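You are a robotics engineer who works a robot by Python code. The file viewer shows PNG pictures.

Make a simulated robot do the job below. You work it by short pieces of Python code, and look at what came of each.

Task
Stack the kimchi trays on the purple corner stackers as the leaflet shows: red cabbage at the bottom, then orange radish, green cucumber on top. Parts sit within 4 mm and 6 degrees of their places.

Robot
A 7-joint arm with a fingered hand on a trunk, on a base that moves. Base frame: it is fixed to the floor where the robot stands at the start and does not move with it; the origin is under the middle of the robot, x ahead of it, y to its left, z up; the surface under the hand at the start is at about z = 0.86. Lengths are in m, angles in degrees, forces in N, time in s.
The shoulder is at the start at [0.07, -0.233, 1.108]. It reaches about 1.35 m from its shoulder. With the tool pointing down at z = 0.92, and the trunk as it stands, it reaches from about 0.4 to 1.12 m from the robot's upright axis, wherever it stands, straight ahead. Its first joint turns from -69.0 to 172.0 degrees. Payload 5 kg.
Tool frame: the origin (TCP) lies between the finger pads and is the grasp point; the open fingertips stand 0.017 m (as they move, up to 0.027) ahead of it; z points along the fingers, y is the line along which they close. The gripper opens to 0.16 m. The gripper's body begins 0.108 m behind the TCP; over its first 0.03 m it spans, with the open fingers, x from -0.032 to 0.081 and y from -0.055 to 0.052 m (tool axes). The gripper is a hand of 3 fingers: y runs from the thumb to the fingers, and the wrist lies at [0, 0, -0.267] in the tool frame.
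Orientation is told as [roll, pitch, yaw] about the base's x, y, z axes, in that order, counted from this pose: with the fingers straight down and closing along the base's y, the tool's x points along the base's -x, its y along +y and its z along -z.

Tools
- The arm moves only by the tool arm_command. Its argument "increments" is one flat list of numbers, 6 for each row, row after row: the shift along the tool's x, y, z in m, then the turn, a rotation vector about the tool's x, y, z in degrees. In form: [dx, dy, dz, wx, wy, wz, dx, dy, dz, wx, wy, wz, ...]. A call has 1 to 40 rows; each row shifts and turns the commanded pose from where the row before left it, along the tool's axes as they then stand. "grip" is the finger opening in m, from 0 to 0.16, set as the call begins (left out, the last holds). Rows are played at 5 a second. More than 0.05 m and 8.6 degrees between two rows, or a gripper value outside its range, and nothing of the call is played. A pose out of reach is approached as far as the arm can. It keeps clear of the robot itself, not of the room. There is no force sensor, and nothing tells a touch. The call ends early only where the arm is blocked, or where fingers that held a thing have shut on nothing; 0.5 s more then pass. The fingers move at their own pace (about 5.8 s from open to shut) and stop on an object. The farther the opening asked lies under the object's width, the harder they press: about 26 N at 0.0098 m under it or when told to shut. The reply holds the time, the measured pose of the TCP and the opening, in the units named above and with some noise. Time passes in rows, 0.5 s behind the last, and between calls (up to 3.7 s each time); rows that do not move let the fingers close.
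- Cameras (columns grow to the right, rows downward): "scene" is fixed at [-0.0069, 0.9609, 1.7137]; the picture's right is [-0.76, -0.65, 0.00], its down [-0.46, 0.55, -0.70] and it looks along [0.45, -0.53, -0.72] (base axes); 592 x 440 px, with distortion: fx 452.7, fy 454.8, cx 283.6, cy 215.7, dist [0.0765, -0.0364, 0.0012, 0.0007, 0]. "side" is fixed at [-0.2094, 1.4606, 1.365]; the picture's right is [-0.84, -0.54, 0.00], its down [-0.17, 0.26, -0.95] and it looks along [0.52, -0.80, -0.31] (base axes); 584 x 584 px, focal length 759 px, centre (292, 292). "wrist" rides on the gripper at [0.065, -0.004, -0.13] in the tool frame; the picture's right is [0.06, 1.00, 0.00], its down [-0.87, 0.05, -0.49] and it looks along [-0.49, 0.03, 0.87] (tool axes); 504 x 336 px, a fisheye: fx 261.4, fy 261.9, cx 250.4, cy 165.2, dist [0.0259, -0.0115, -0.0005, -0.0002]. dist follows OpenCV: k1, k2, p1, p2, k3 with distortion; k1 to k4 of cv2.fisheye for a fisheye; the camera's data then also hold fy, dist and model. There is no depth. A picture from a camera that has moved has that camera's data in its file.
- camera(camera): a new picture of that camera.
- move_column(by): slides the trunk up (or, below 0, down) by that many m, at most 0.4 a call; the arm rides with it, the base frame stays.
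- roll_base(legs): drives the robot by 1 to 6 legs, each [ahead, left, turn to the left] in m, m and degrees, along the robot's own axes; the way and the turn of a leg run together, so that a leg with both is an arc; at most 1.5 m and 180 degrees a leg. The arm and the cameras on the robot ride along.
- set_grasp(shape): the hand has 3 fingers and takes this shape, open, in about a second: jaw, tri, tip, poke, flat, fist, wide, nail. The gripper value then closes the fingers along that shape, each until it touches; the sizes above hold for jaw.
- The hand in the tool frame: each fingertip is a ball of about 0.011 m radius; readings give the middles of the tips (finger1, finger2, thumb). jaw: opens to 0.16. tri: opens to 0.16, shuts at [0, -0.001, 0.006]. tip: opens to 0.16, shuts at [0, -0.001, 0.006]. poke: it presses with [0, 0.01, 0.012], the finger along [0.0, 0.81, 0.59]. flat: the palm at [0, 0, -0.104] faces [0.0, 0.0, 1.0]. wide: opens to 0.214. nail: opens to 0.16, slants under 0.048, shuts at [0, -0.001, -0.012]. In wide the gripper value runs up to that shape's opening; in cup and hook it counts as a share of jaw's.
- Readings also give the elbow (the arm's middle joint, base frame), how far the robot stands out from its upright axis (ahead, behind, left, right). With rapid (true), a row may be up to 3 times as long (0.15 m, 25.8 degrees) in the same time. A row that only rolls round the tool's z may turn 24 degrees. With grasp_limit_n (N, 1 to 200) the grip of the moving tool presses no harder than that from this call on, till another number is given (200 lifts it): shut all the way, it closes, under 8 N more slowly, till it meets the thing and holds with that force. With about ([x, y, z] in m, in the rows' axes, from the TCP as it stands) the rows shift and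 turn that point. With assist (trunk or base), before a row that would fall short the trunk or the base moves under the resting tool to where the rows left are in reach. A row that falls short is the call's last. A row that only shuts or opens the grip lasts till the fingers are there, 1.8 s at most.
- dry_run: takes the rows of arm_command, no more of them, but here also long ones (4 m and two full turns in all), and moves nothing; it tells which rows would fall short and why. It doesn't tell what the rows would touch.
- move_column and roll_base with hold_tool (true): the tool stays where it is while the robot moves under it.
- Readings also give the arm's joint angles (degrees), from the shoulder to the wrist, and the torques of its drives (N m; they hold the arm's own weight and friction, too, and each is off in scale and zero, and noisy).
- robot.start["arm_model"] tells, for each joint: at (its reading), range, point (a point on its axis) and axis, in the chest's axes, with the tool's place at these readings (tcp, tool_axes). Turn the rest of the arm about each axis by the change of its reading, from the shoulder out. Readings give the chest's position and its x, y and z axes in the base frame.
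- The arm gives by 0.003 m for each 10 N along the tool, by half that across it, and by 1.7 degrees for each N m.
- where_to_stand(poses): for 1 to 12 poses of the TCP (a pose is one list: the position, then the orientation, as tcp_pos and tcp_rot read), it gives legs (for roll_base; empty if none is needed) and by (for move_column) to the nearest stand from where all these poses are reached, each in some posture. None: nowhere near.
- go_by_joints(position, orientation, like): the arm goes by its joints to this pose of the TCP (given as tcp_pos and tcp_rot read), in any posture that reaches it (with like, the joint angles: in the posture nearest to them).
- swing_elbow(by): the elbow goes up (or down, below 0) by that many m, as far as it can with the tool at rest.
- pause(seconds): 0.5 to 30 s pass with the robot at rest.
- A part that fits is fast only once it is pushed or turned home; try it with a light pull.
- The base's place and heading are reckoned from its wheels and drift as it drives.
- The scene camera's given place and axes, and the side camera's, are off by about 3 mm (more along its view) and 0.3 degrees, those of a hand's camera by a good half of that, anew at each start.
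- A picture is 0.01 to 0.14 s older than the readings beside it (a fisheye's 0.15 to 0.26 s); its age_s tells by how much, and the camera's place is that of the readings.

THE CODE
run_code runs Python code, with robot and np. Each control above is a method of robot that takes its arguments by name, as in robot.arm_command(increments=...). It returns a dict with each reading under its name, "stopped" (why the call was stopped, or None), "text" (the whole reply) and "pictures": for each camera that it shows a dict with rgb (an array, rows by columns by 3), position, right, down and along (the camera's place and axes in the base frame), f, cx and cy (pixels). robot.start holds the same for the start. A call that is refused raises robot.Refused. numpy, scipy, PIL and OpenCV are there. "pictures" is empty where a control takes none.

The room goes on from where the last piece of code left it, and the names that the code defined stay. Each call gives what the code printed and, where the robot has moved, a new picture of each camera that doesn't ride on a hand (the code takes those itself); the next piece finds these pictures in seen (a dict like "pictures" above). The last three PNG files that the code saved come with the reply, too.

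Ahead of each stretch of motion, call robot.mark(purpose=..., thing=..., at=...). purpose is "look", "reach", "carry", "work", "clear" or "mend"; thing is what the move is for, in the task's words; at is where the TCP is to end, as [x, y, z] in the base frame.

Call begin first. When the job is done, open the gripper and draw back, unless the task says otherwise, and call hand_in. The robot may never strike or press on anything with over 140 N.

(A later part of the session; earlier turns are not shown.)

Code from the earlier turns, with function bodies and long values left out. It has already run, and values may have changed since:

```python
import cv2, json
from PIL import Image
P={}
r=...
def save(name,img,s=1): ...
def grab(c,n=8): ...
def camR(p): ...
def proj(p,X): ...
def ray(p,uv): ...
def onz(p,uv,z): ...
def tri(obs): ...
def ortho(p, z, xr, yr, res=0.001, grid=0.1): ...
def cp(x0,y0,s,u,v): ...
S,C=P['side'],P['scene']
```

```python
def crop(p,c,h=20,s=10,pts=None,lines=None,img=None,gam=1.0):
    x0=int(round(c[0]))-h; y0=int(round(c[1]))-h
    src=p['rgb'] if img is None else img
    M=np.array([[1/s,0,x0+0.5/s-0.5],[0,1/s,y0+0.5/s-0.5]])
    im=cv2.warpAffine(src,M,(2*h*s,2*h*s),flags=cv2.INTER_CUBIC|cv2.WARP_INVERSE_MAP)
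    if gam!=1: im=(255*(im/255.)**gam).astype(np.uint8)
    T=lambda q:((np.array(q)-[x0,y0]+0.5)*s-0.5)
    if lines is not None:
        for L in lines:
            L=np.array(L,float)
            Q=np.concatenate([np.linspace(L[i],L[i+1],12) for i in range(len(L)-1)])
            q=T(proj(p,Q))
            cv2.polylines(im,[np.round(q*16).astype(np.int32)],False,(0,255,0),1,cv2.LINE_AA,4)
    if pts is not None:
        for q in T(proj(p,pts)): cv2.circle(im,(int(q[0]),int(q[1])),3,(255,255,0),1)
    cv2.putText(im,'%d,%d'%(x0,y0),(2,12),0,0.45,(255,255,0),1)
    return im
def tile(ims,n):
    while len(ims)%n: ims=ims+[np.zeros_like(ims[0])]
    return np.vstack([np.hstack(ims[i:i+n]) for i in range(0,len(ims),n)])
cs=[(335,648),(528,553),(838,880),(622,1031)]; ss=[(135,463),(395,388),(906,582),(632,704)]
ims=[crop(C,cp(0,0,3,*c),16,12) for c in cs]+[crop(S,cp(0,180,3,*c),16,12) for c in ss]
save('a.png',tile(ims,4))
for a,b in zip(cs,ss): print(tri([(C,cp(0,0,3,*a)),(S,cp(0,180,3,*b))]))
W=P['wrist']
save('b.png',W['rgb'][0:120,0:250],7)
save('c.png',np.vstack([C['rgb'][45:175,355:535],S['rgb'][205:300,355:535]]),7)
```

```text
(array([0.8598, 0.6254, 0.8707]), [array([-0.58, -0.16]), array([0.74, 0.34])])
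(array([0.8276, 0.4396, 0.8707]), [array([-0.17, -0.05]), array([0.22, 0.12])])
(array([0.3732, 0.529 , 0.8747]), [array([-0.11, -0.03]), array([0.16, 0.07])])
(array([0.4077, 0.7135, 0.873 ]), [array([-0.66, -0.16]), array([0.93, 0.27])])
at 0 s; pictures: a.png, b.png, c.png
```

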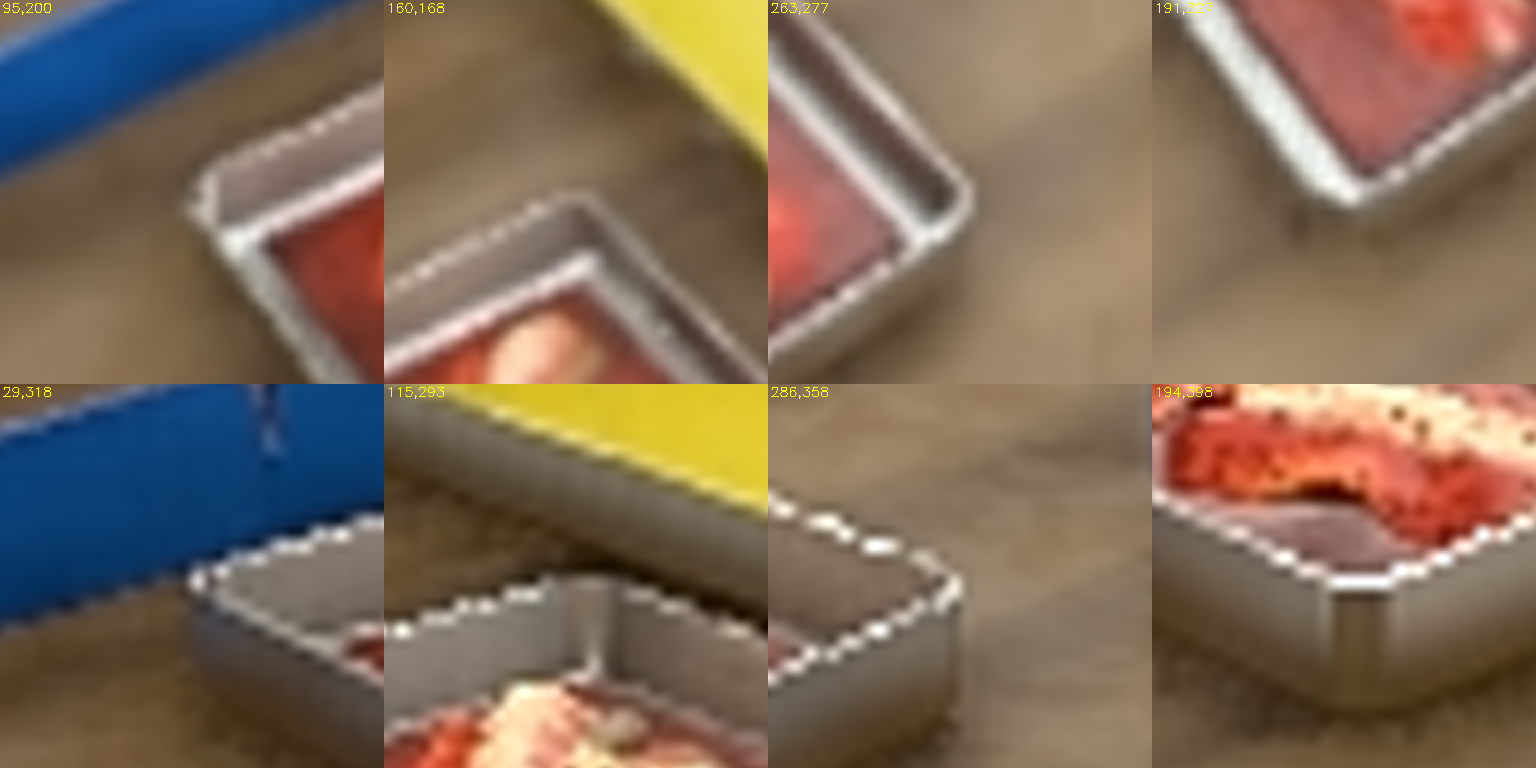

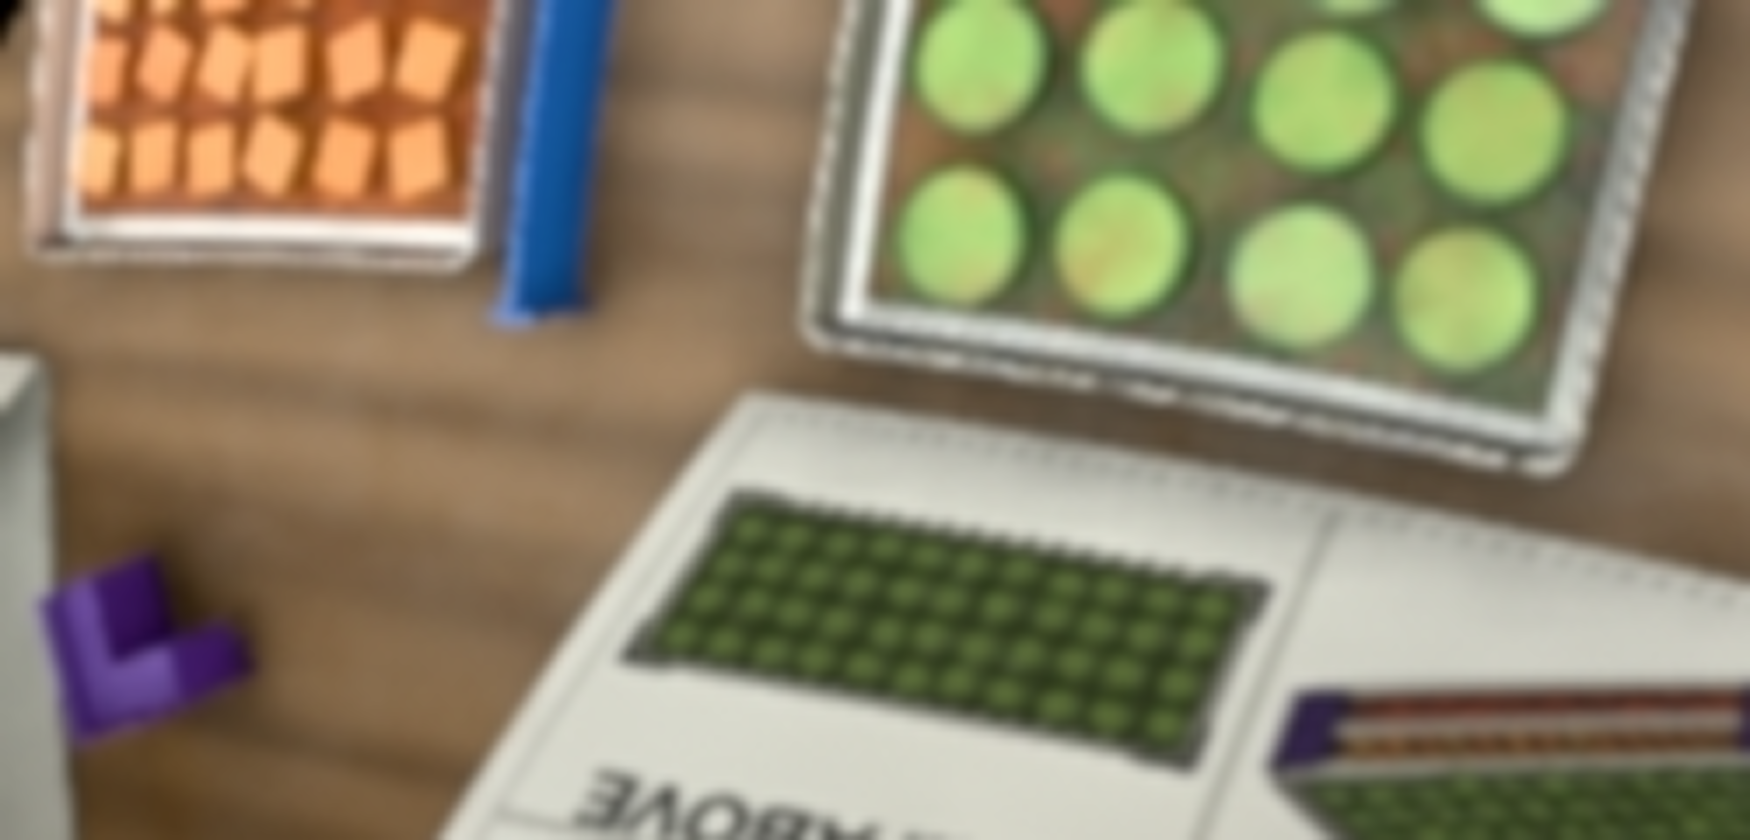

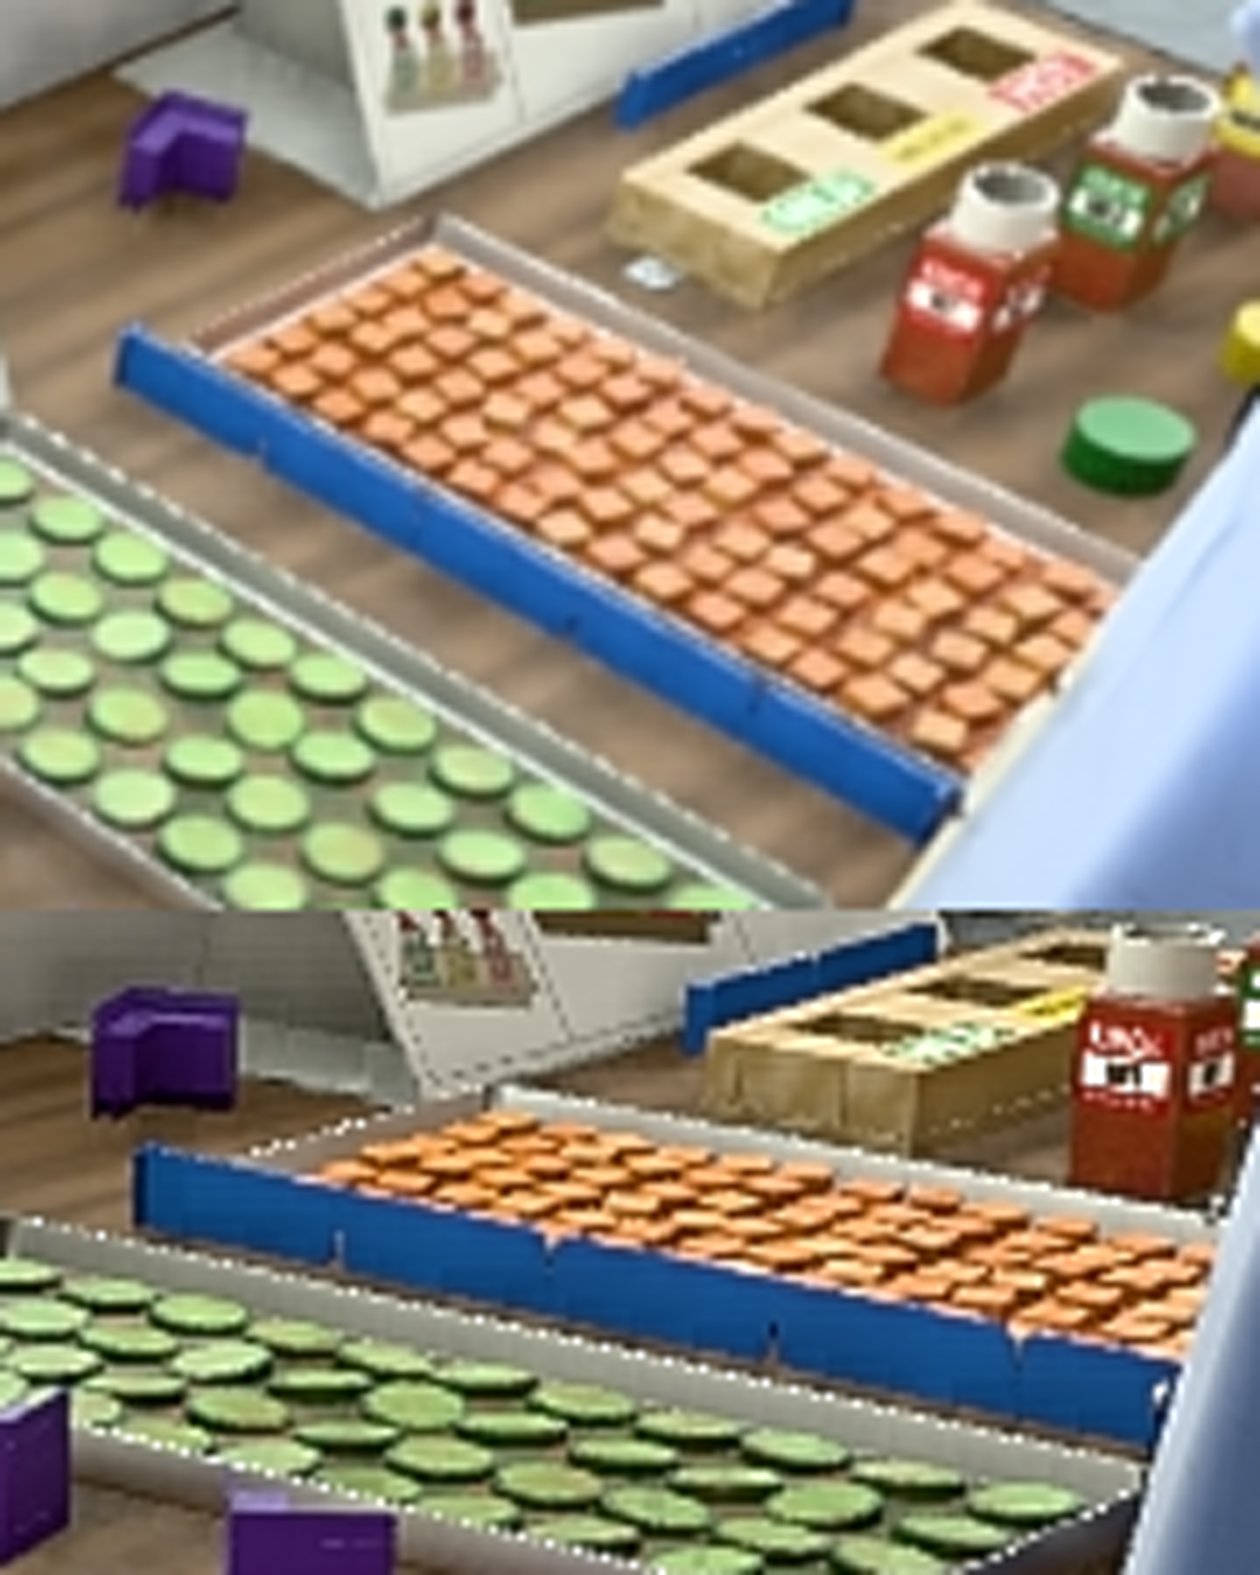

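```python
from scipy.spatial.transform import Rotation as Rot
from scipy.optimize import least_squares, minimize
from scipy.spatial import ConvexHull
from scipy.ndimage import map_coordinates, gaussian_filter, gaussian_filter1d
import time, os
print(os.cpu_count())
def Rz(a): return Rot.from_euler('z',a,degrees=True).as_matrix()
def T4(R,t):
    T=np.eye(4); T[:3,:3]=R; T[:3,3]=t; return T
def ap(T,X): return np.atleast_2d(X)@T[:3,:3].T+T[:3,3]
ims=[crop(S,(122,450),12,30,gam=0.5),crop(S,(84,450),12,30,gam=0.5),crop(S,(60,391),12,30,gam=0.5),crop(S,(92,384),12,30,gam=0.5)]
save('a.png',tile(ims,2))
save('b.png',tile([crop(C,(328,216),20,12),crop(C,(340,164),20,12),crop(C,(372,188),20,12),crop(C,(394,218),20,12),crop(C,(381,66),20,12),crop(W,(20,92),20,12)],3))
save('c.png',np.ascontiguousarray(W['rgb'][85:260,110:345][::-1,::-1]),7)
```

```text
2
at 0 s; pictures: a.png, b.png, c.png
```

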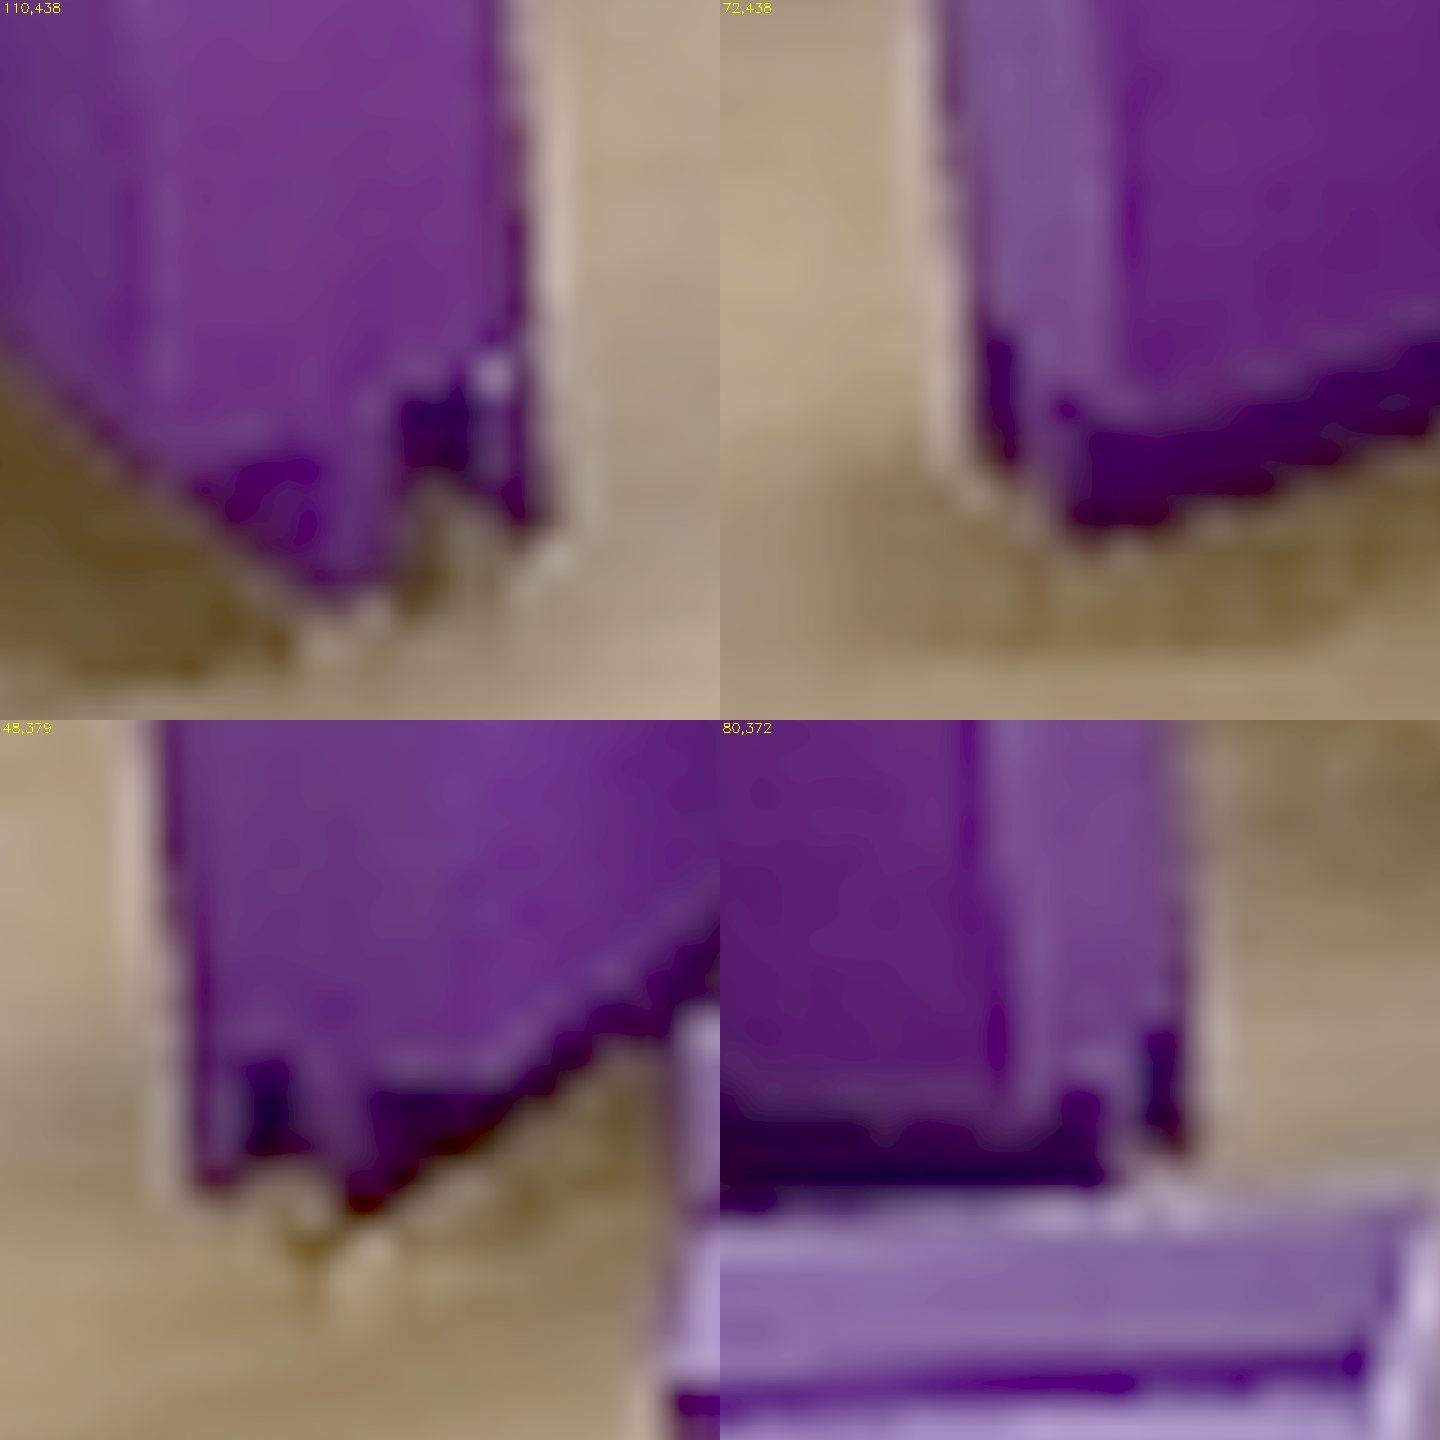

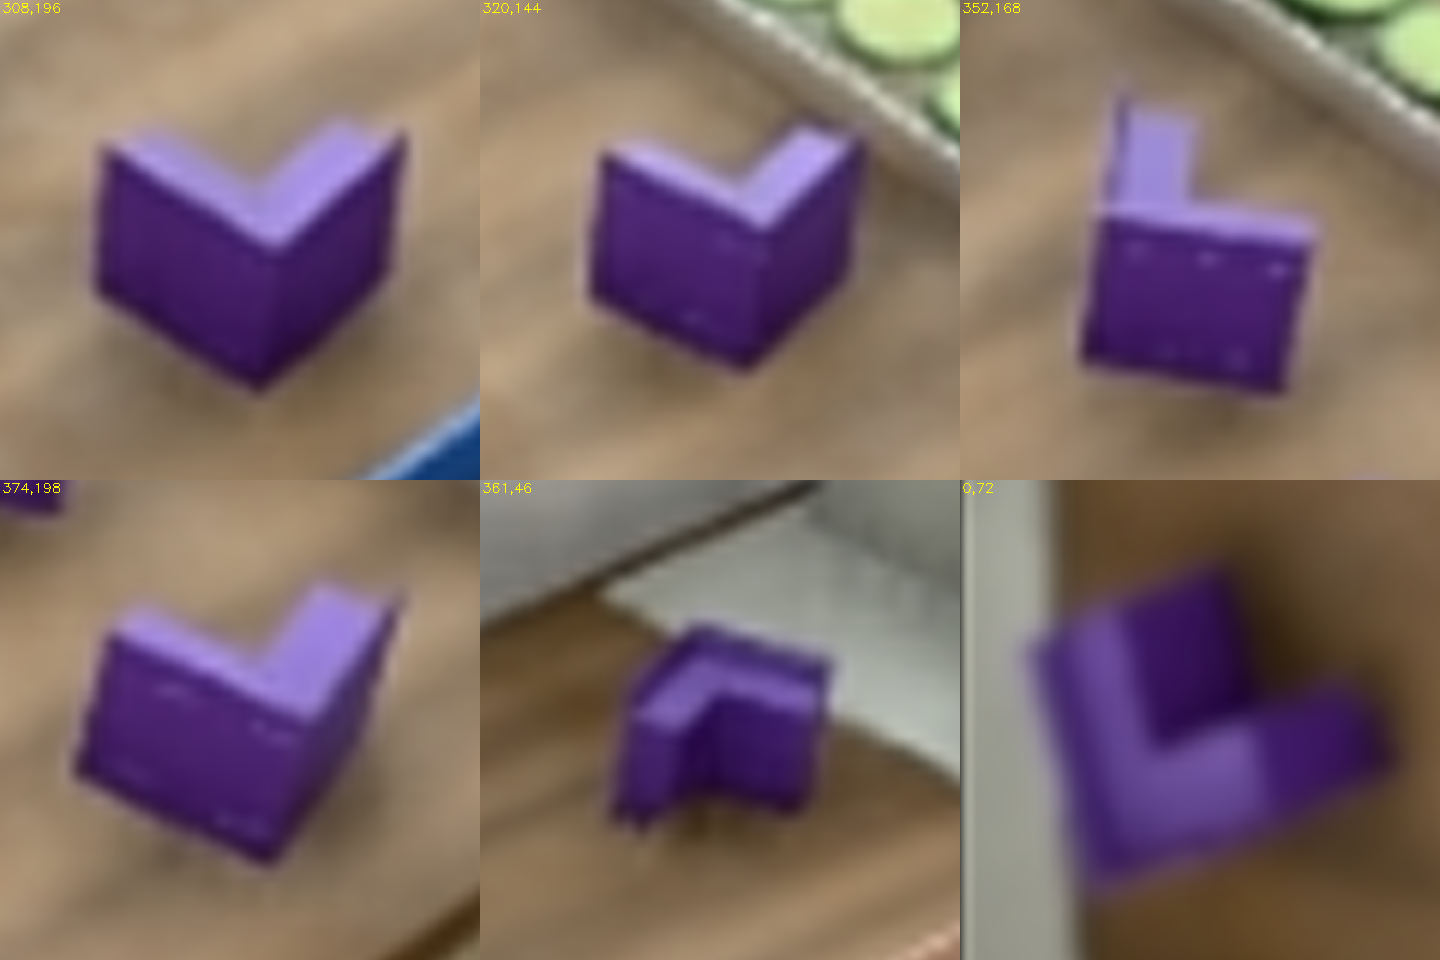

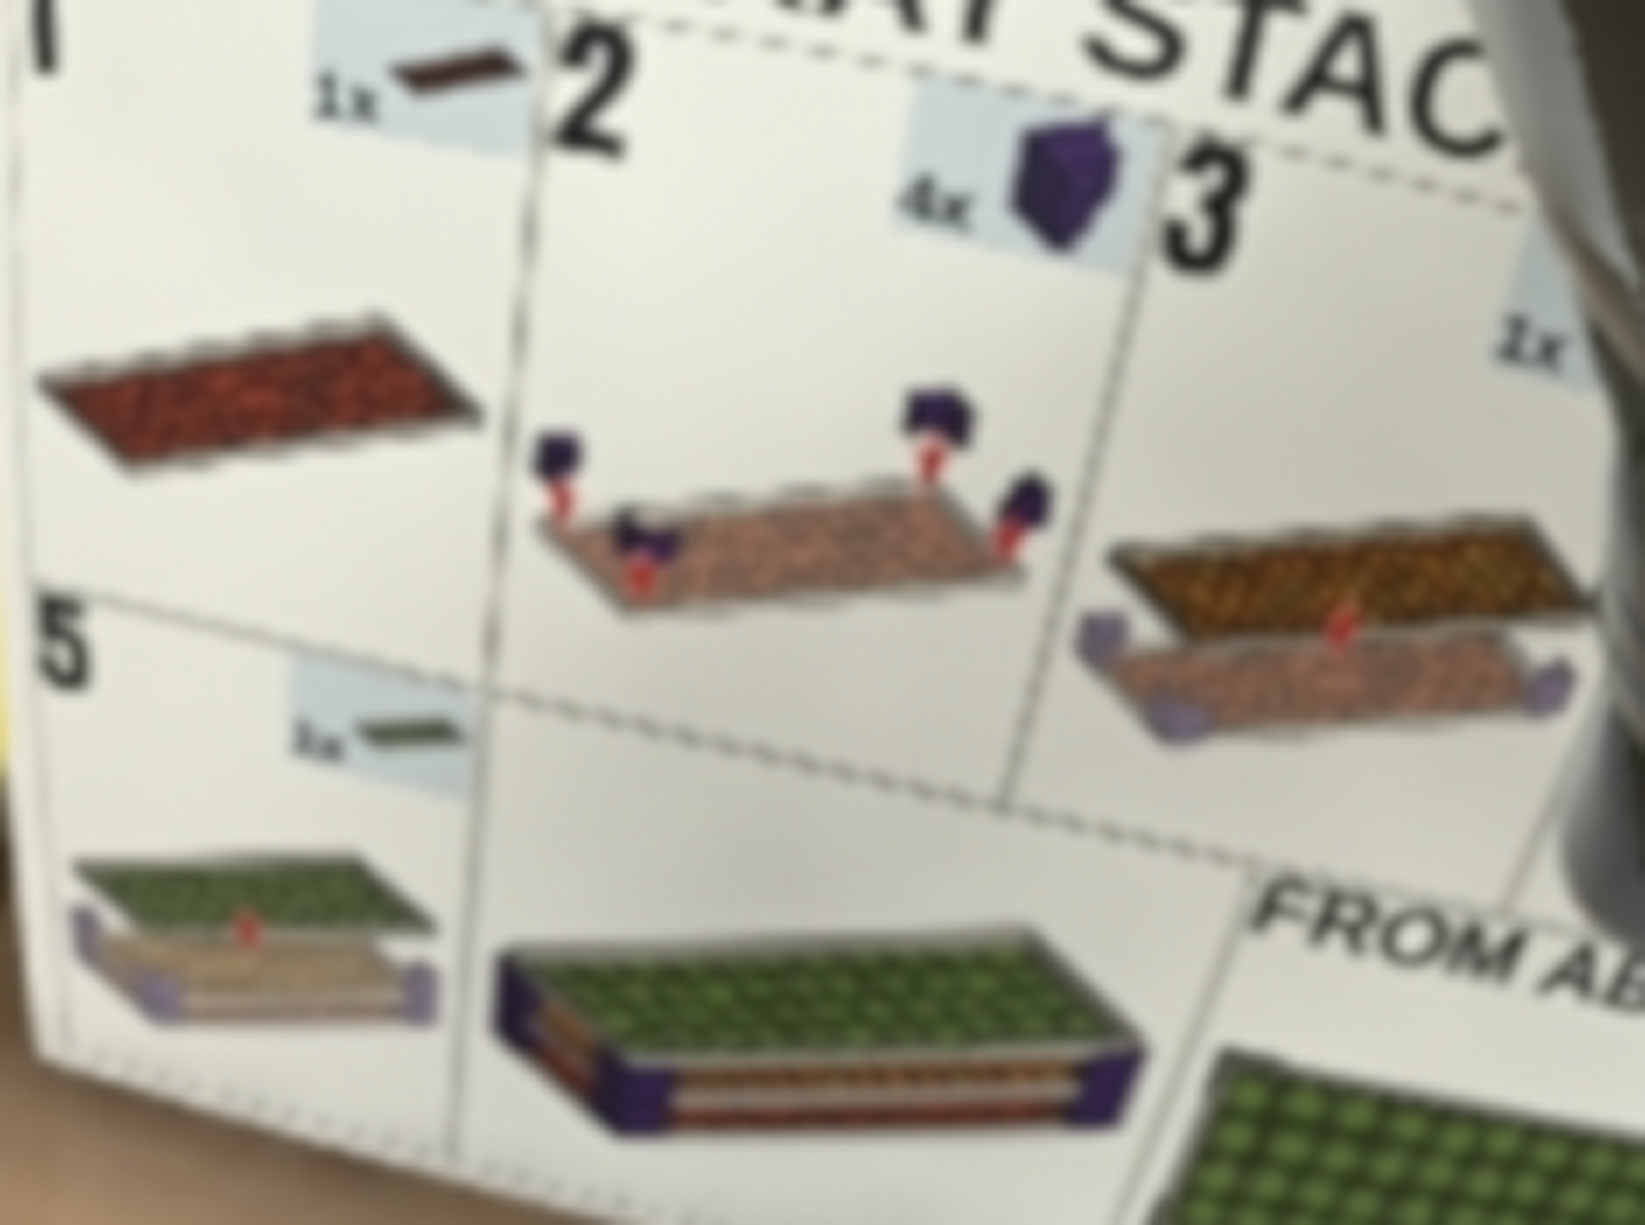

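```python
SH=dict(L=48,t=18.5,g=8,h1=38,H=47,l0=2.5,l1=0.8,p0=2.5,p1=0.8,q0=6.5,q1=8.5,q2=9.5)
def hullplanes(V):
    E=ConvexHull(V).equations; out=[]
    for e in E:
        if not any(np.abs(e-o).max()<1e-7 for o in out): out.append(e)
    return np.array(out)
_pc={}
def stk_pieces(s):
    key=tuple(sorted(s.items()))
    if key in _pc: return _pc[key]
    prof=[[(0,s['g']),(s['t'],s['g']),(s['t'],s['h1']),(0,s['h1'])],
          [(0,s['h1']),(s['l0'],s['h1']),(s['l1'],s['H']),(0,s['H'])],
          [(0,0),(s['p1'],0),(s['p0'],s['g']),(0,s['g'])],
          [(s['q1'],0),(s['q2'],0),(s['q2'],s['g']),(s['q0'],s['g'])]]
    out=[]
    for k,pr in enumerate(prof):
        for arm in (0,1):
            V=[]
            for u,z in pr:
                for a in ((u if k==3 else 0),s['L']):
                    V.append((a,u,z) if arm==0 else (u,a,z))
            E=hullplanes(np.array(V)*1e-3); ids=[]
            for e in E:
                n=e[:3]; al,ac=(n[0],n[1]) if arm==0 else (n[1],n[0])
                if n[2]>0.9: i=1
                elif n[2]<-0.9: i=2
                elif al>0.9: i=3+arm
                elif ac>0.5: i=[5,7,9,9][k]+arm
                elif k==3: i=9+arm
                elif n[0]<-0.9: i=11
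                else: i=12
                ids.append(i)
            out.append((E.astype(np.float32),np.array(ids)))
    if len(_pc)>200: _pc.clear()
    _pc[key]=out; return out
def cast(o,D,pieces,T,best=None,idb=None,off=0):
    ol=(T[:3,:3].T@(o-T[:3,3])).astype(np.float32); Dl=(T[:3,:3].T.astype(np.float32))@D  # D 3xN
    N=D.shape[1]
    if best is None: best=np.full(N,9,np.float32); idb=np.zeros(N,np.int16)
    for E,ids in pieces:
        den=E[:,:3]@Dl; num=-(E[:,:3]@ol+E[:,3])
        den[np.abs(den)<1e-9]=1e-9
        t=num[:,None]/den
        tin=np.where(den<0,t,-9); ti=tin.max(0); to=np.where(den>0,t,9).min(0)
        m=np.nonzero((ti<to)&(ti>0)&(ti<best))[0]
        best[m]=ti[m]; idb[m]=ids[tin[:,m].argmax(0)]+off
    return best,idb
def stk_lines(T,s=None):
    s=s or SH; L,t,g,h1,H,l0=[s[k]*1e-3 for k in ['L','t','g','h1','H','l0']]
    ls=[[(L,0,H),(0,0,H),(0,L,H)],[(L,0,0),(0,0,0),(0,L,0)],[(L,l0,h1),(L,t,h1),(t,t,h1),(t,L,h1),(l0,L,h1),(l0,l0,h1),(L,l0,h1)],
        [(0,0,0),(0,0,H)],[(L,0,0),(L,0,H)],[(0,L,0),(0,L,H)],[(L,t,h1),(L,t,g),(t,t,g),(t,L,g),(t,L,h1)]]
    return [ap(T,np.array(l)) for l in ls]
PSF={'side':(0.55,1.3,0.7),'scene':(0.7,1.5,0.3),'wrist':(1.0,2.0,0.2)}
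def cname(p): return {'fisheye':'wrist','radial':'scene',None:'side'}[p.get('model')]
class View:
    def __init__(v,p,T,ss=3,mar=4,mask=None,nb=5,s=None,others=()):
        v.p=p; v.ss=ss; v.psf=PSF[cname(p)]
        uv=proj(p,np.concatenate(stk_lines(T))); Hh,Ww=p['rgb'].shape[:2]
        v.x0,v.y0=np.maximum(np.floor(uv.min(0)).astype(int)-mar-2,0); v.x1,v.y1=np.minimum(np.ceil(uv.max(0)).astype(int)+mar+3,[Ww,Hh])
        v.w=v.x1-v.x0; v.h=v.y1-v.y0
        xs=v.x0+(np.arange(v.w*ss)+0.5)/ss-0.5; ys=v.y0+(np.arange(v.h*ss)+0.5)/ss-0.5
        X,Y=np.meshgrid(xs,ys); rg=np.random.RandomState(0)
        X=X+(rg.rand(*X.shape)-0.5)/ss; Y=Y+(rg.rand(*X.shape)-0.5)/ss
        v.D=np.ascontiguousarray(ray(p,np.stack([X.ravel(),Y.ravel()],1)).T.astype(np.float32))
        v.img=p['rgb'][v.y0:v.y1,v.x0:v.x1].astype(np.float32)
        v.occ=None
        a=v.layers(T,s or SH)[0]
        v.m=cv2.dilate((a<0.5).astype(np.uint8),cv2.getStructuringElement(cv2.MORPH_ELLIPSE,(2*mar+1,2*mar+1)))>0
        for To in others:
            b,i=cast(p['position'],v.D,stk_pieces(SH),To)
            mo=cv2.resize((i>0).reshape(v.h*ss,v.w*ss).astype(np.float32),(v.w,v.h),interpolation=cv2.INTER_AREA)>0.1
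            v.m&=~(cv2.dilate(mo.astype(np.uint8),np.ones((3,3)))>0)
        if mask is not None: v.m&=mask[v.y0:v.y1,v.x0:v.x1]
        gx=np.maximum(0,1-np.abs(np.linspace(0,nb-1,v.w)[None]-np.arange(nb)[:,None])); gy=np.maximum(0,1-np.abs(np.linspace(0,nb-1,v.h)[None]-np.arange(nb)[:,None]))
        v.B=np.array([np.outer(b,a)[v.m] for a in gx for b in gy]).T
        v.y=v.img[v.m]; v.wt=np.ones(len(v.y))
    def layers(v,T,s):
        b,i=cast(v.p['position'],v.D,stk_pieces(s),T); i=i.reshape(v.h*v.ss,v.w*v.ss)
        s1,s2,k=v.psf; out=[]
        for j in range(13):
            m=(i==j)
            if j and not m.any(): continue
            a=cv2.resize(m.astype(np.float32),(v.w,v.h),interpolation=cv2.INTER_AREA)
            a=cv2.GaussianBlur(a,(0,0),s1); a=a+k*(a-cv2.GaussianBlur(a,(0,0),s2)); out.append(a)
        return out
    def res(v,T,s,upd=False):
        Ls=v.layers(T,s); F=np.array([l[v.m] for l in Ls[1:]]).T
        A=np.hstack([F,v.B*Ls[0][v.m][:,None]]); Aw=A*v.wt[:,None]
        nf=F.shape[1]; bgm=Ls[0][v.m]>0.9; fgm=Ls[0][v.m]<0.1
        pri=np.vstack([np.tile(np.median(v.y[fgm],0),(nf,1)),np.tile(np.median(v.y[bgm],0),(A.shape[1]-nf,1))]); lam=0.3
        c=np.linalg.solve(Aw.T@Aw+lam*np.eye(A.shape[1]),Aw.T@(v.y*v.wt[:,None])+lam*pri)
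        v.fit=A@c; r=v.fit-v.y
        if upd: v.wt=1/np.sqrt(1+(np.linalg.norm(r,axis=1)/30)**2)
        return (r*v.wt[:,None]).ravel()
    def show(v,s=6):
        f=v.img.copy()*0.3; f[v.m]=v.fit; d=np.full_like(f,128); d[v.m]=128+2*(v.y-v.fit)
        return cv2.resize(np.clip(np.hstack([v.img,f,d]),0,255).astype(np.uint8),(900,300),interpolation=cv2.INTER_NEAREST)
def gn(fun,x,steps,it=8,prior=None,verb=False):
    x=np.array(x,float); steps=np.array(steps,float); x0=x.copy()
    for k in range(it):
        r=fun(x,True); r=fun(x,False)
        J=np.array([(fun(x+np.eye(len(x))[i]*steps[i],False)-fun(x-np.eye(len(x))[i]*steps[i],False))/2 for i in range(len(x))]).T
        Hs=J.T@J; g=J.T@r; sig2=np.mean(r**2)
        if prior is not None:
            w=sig2*10*(steps/np.array(prior))**2; Hs=Hs+np.diag(w); g=g+w*(x-x0)/steps
        d=-np.linalg.solve(Hs+1e-6*np.eye(len(x)),g)
        cs=[(np.sum(fun(x+a*d*steps,False)**2),a) for a in (0.5,1,2,3.5)]; c,a=min(cs)
        if c>np.sum(r**2) and k>1: break
        x=x+a*d*steps
        if verb: print(k,np.sqrt(sig2),a,x)
        if np.abs(a*d).max()<0.05: break
    return x,np.sqrt(sig2),np.sqrt(np.diag(np.linalg.inv(Hs+1e-6*np.eye(len(x))))*sig2*10)*steps
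def Tp(x): return T4(Rz(x[3]),x[:3])
# initial poses: outer top corner and arm-x end in the scene picture
def init(c,e):
    a=onz(C,c,0.8995)[0]; b=onz(C,e,0.8995)[0]; return np.array([a[0],a[1],0.8525,np.degrees(np.arctan2(*(b-a)[1::-1]))])
ST={1:init(cp(90,255,9,245,87),cp(90,255,9,122,230)),2:init(cp(90,255,9,405,528),cp(90,255,9,200,533)),3:init(cp(90,255,9,388,846),cp(90,255,9,172,964)),
4:init(cp(308,196,12,275,250),cp(308,196,12,408,132)),5:init(cp(320,144,12,285,228),cp(320,144,12,388,132)),6:init(cp(352,168,12,138,217),cp(352,168,12,355,245)),7:init(cp(374,198,12,308,240),cp(374,198,12,405,112)),
8:init(cp(361,46,12,220,142),cp(361,46,12,145,215))}
print(ST)
t0=time.time()
for k in ST:
    for rep in range(2):
        vs=[View(p,Tp(ST[k]),others=[Tp(ST[j]) for j in ST if j!=k]) for p in (S,C)]
        x,e,sd=gn(lambda x,u:np.concatenate([v.res(Tp(x),SH,u) for v in vs]),ST[k],[4e-4]*3+[1])
        ST[k]=x
    print(k,x,e,sd,time.time()-t0)
    if k in (1,3,7): save('f%d.png'%k,np.vstack([v.show() for v in vs]))
```

```text
{1: array([  0.6912,   0.718 ,   0.8525, 107.561 ]), 2: array([ 0.5569,  0.7698,  0.8525, 41.2739]), 3: array([ 0.4954,  0.8196,  0.8525, 74.2207]), 4: array([  0.412 ,   0.2863,   0.8525, -91.2003]), 5: array([  0.5087,   0.0935,   0.8525, -87.5719]), 6: array([   0.4131,    0.1385,    0.8525, -150.9352]), 7: array([  0.28  ,   0.1795,   0.8525, -85.4565]), 8: array([ 0.76  , -0.4897,  0.8525, 97.5593])}
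1 [  0.6925   0.7183   0.8524 107.8383] 7.712797617896207 [0.0001 0.0001 0.0001 0.1766] 0.9324674606323242
2 [ 0.5564  0.77    0.8524 39.7324] 7.732129383228622 [0.0001 0.0001 0.0001 0.1437] 1.9109759330749512
3 [ 0.4946  0.8192  0.8524 70.9038] 7.762225926073275 [0.0001 0.0001 0.0001 0.1483] 3.017012119293213
4 [  0.411    0.286    0.8538 -88.577 ] 7.993434410698528 [0.0002 0.0002 0.0001 0.2506] 3.7937560081481934
5 [  0.5088   0.0935   0.8532 -85.7544] 8.713117579787971 [0.0002 0.0003 0.0002 0.3721] 4.216310501098633
6 [   0.4142    0.1391    0.8538 -153.1846] 8.198679423505302 [0.0002 0.0002 0.0001 0.3359] 4.762660264968872
7 [  0.279    0.1802   0.8545 -81.9186] 7.906783026418141 [0.0001 0.0002 0.0001 0.2353] 5.420121908187866
8 [ 0.7618 -0.4901  0.852  96.0014] 7.928240825915754 [0.0003 0.0003 0.0002 0.4798] 5.750866174697876
at 0 s; pictures: f1.png, f3.png, f7.png
```

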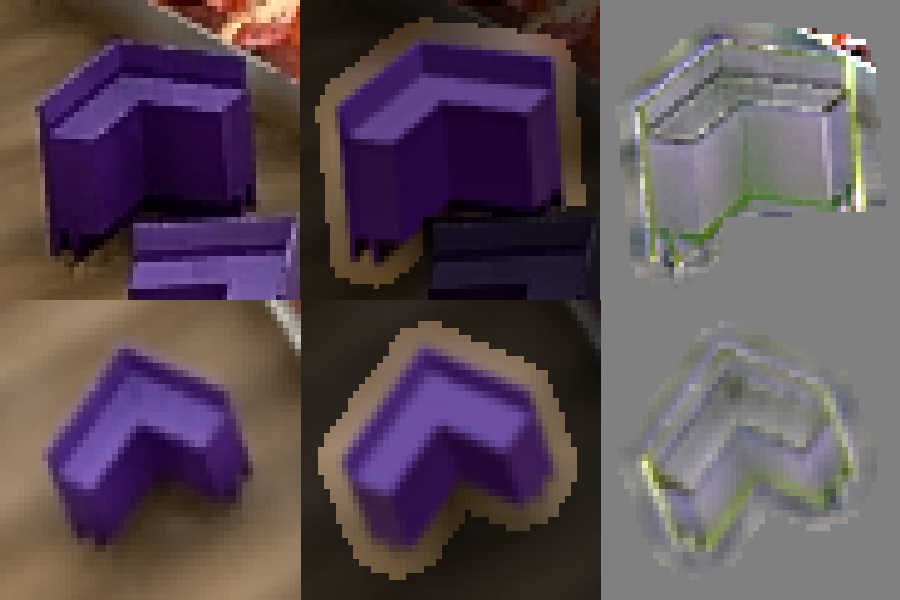

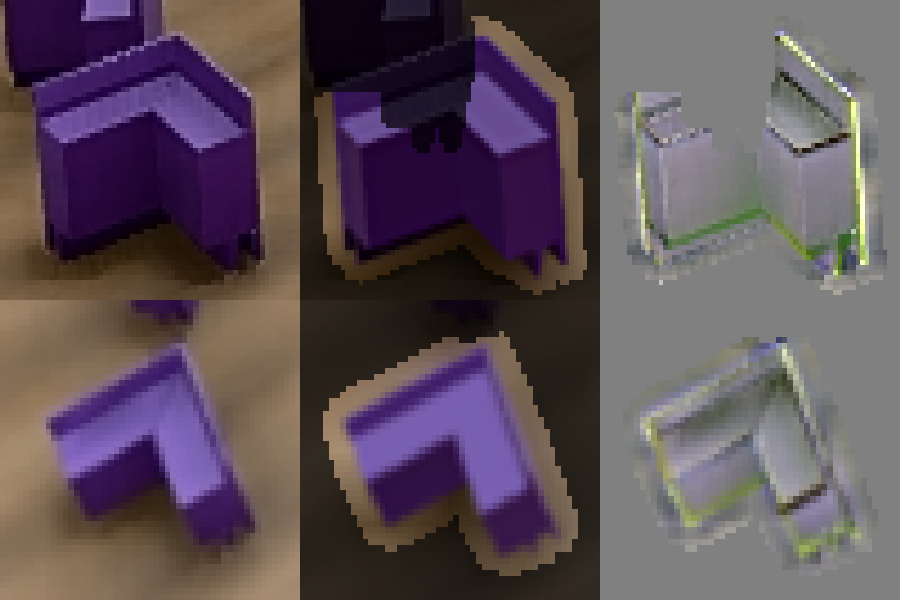

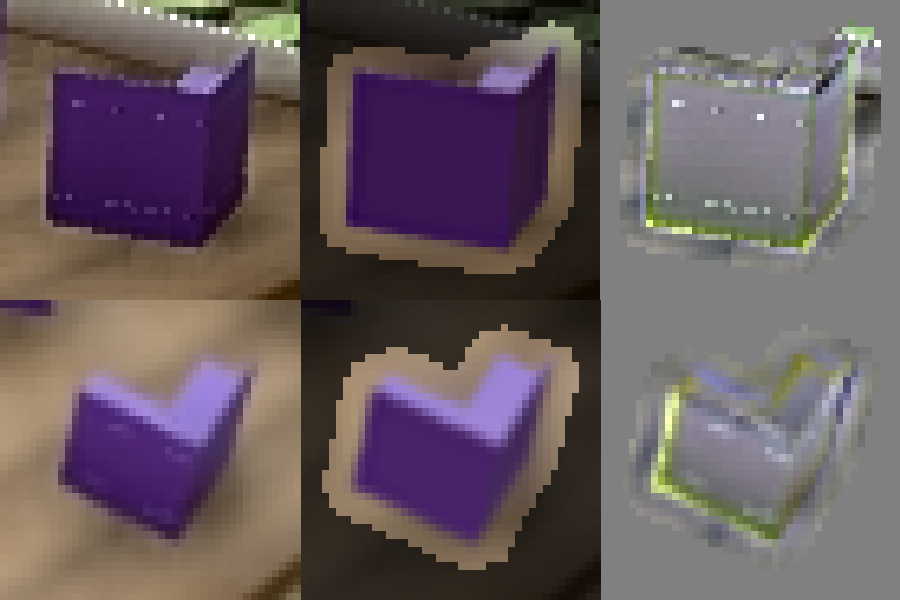

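```python
YC=np.array([[0.299,0.587,0.114],[-0.169,-0.331,0.5],[0.5,-0.419,-0.081]],np.float32); YCi=np.linalg.inv(YC)
PSF={'side':[0.45,1.2,0.9,0.7],'scene':[0.7,1.5,0.4,1.0],'wrist':[1.0,2.0,0.2,1.2]}
def _layers(v,T,s):
    b,i=cast(v.p['position'],v.D,stk_pieces(s),T)
    if v.occ is not None: i[v.occ<b]=0
    zl=((v.p['position']-T[:3,3])@T[:3,2]+b*(T[:3,2].astype(np.float32)@v.D)-0.023)/0.023
    sh=(v.h*v.ss,v.w*v.ss); i=i.reshape(sh); zl=zl.reshape(sh).astype(np.float32); out=[]
    for j in range(13):
        m=(i==j)
        if j and not m.any(): continue
        m=m.astype(np.float32); out.append(cv2.resize(m,(v.w,v.h),interpolation=cv2.INTER_AREA))
        if j in (3,4,5,6,11,12): out.append(cv2.resize(m*zl,(v.w,v.h),interpolation=cv2.INTER_AREA)*0.3)
    return out
def _res(v,T,s,upd=False):
    Ls=v.layers(T,s); s1,s2,k,sc=PSF[cname(v.p)]; y=v.y@YC.T; fit=np.zeros_like(y)
    isg=np.array([l.min()<-1e-4 or l.max()<0.31 for l in Ls[1:]])
    for ch in ([0],[1,2]):
        Q=[]
        for a in Ls:
            if ch==[0]: a=cv2.GaussianBlur(a,(7,7),s1); a=a+k*(a-cv2.GaussianBlur(a,(0,0),s2))
            else: a=cv2.GaussianBlur(a,(7,7),sc)
            Q.append(a[v.m])
        F=np.array(Q[1:]).T; A=np.hstack([F,v.B*Q[0][:,None]]); Aw=A*v.wt[:,None]; nf=F.shape[1]
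        yy=y[:,ch]; base=np.outer(1-Q[0],np.median(yy[Q[0]<0.2],0))+np.outer(Q[0],np.median(yy[Q[0]>0.8],0))
        c=np.linalg.solve(Aw.T@Aw+0.3*np.eye(A.shape[1]),Aw.T@((yy-base)*v.wt[:,None])); fit[:,ch]=base+A@c
    v.fit=fit@YCi.T; r=(fit-y)*[1,1.3,1.3]
    if upd: v.wt=1/np.sqrt(1+(np.linalg.norm(r,axis=1)/18)**2)
    return (r*v.wt[:,None]).ravel()
View.layers=_layers; View.res=_res
# per-view free pose (x,y,yaw), shared shape + psf
VV=[]
for k in range(1,8):
    for p in (S,C):
        v=View(p,Tp(ST[k]),ss=4,mar=3,nb=7,others=[Tp(ST[j]) for j in ST if j!=k]); x=ST[k].copy(); VV.append([v,x,k])
keys=['L','t','g','h1','H','l0','l1','p0','p1','q0','q1','q2']
for rep in range(5):
    for e in VV:
        v,x,k=e
        y,_,_=gn(lambda y,u:v.res(Tp([y[0],y[1],x[2],y[2]]),SH,u),x[[0,1,3]],[3e-4,3e-4,0.7],it=3); x[[0,1,3]]=y
    def f(z,u):
        s=dict(zip(keys,z[:12])); s['l1']=max(s['l1'],0.05); s['p1']=max(s['p1'],0.05); s['q1']=min(s['q1'],s['q2']-0.05)
        return np.concatenate([v.res(Tp(x)@T4(np.eye(3),[z[12],z[12],z[13]]),s,u) for v,x,k in VV])
    z,e,sd=gn(f,[SH[k] for k in keys]+[0,0],[0.3]*12+[3e-4]*2,it=2,prior=[3]*12+[0.003]*2)
    SH=dict(zip(keys,np.round(z[:12],2).tolist())); SH['l1']=max(SH['l1'],0.1); SH['p1']=max(SH['p1'],0.1);SH['q1']=min(SH['q1'],SH['q2']-0.1)
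    for e_ in VV: e_[1][:3]=ap(Tp(e_[1]),[z[12],z[12],z[13]])[0]
    for cn in ('side','scene'):
        def f2(z,u):
            PSF[cn]=list(np.maximum(z,0.15)); return np.concatenate([v.res(Tp(x),SH,u) for v,x,k in VV if cname(v.p)==cn])
        z,e2,_=gn(f2,PSF[cn],[0.03,0.1,0.05,0.05],it=2,prior=[0.3]*4); PSF[cn]=np.round(np.maximum(z,0.15),2).tolist()
    print(e,SH,PSF)
for v,x,k in VV: v.res(Tp(x),SH); print(k,cname(v.p),x)
save('a.png',np.vstack([VV[i][0].show() for i in (0,4,5,12)]))
```

```text
3.693471731822073 {'L': 46.95, 't': 18.21, 'g': 9.02, 'h1': 37.44, 'H': 46.09, 'l0': 3.12, 'l1': 0.91, 'p0': 3.72, 'p1': 0.99, 'q0': 6.11, 'q1': 8.01, 'q2': 10.21} {'side': [0.47, 0.83, 1.12, 1.08], 'scene': [0.57, 1.02, 0.19, 1.21], 'wrist': [1.0, 2.0, 0.2, 1.2]}
3.3443943578135484 {'L': 46.74, 't': 18.32, 'g': 9.42, 'h1': 37.52, 'H': 46.23, 'l0': 3.18, 'l1': 1.08, 'p0': 4.29, 'p1': 1.24, 'q0': 6.48, 'q1': 7.67, 'q2': 10.6} {'side': [0.47, 0.74, 1.31, 1.09], 'scene': [0.58, 0.57, 0.52, 1.21], 'wrist': [1.0, 2.0, 0.2, 1.2]}
3.2880160567212124 {'L': 46.66, 't': 18.31, 'g': 9.39, 'h1': 37.5, 'H': 46.24, 'l0': 3.15, 'l1': 1.12, 'p0': 4.38, 'p1': 1.35, 'q0': 6.58, 'q1': 7.56, 'q2': 10.74} {'side': [0.47, 0.7, 1.44, 1.09], 'scene': [0.59, 0.58, 0.64, 1.2], 'wrist': [1.0, 2.0, 0.2, 1.2]}
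3.260052797295427 {'L': 46.58, 't': 18.32, 'g': 9.38, 'h1': 37.48, 'H': 46.25, 'l0': 3.14, 'l1': 1.14, 'p0': 4.29, 'p1': 1.54, 'q0': 6.71, 'q1': 7.49, 'q2': 10.85} {'side': [0.48, 0.68, 1.53, 1.09], 'scene': [0.6, 0.57, 0.76, 1.19], 'wrist': [1.0, 2.0, 0.2, 1.2]}
3.244220182575928 {'L': 46.51, 't': 18.31, 'g': 9.32, 'h1': 37.43, 'H': 46.25, 'l0': 3.13, 'l1': 1.16, 'p0': 4.19, 'p1': 1.81, 'q0': 7.06, 'q1': 7.39, 'q2': 10.97} {'side': [0.48, 0.66, 1.62, 1.09], 'scene': [0.6, 0.57, 0.79, 1.19], 'wrist': [1.0, 2.0, 0.2, 1.2]}
1 side [  0.693    0.7192   0.853  108.37  ]
1 scene [  0.6924   0.718    0.853  107.6793]
2 side [ 0.557   0.7705  0.853  40.1932]
2 scene [ 0.5566  0.77    0.853  39.9936]
3 side [ 0.4957  0.8197  0.853  71.8832]
3 scene [ 0.4952  0.8197  0.853  72.0309]
4 side [  0.4124   0.2861   0.8544 -88.8989]
4 scene [  0.4114   0.2862   0.8544 -90.5161]
5 side [  0.5108   0.0936   0.8539 -85.7101]
5 scene [  0.5084   0.0929   0.8539 -86.5033]
6 side [   0.4142    0.1398    0.8544 -151.1336]
6 scene [   0.4125    0.1387    0.8544 -152.0615]
7 side [  0.2806   0.1809   0.8551 -83.5235]
7 scene [  0.2787   0.1802   0.8551 -83.4454]
at 0 s; pictures: a.png
```

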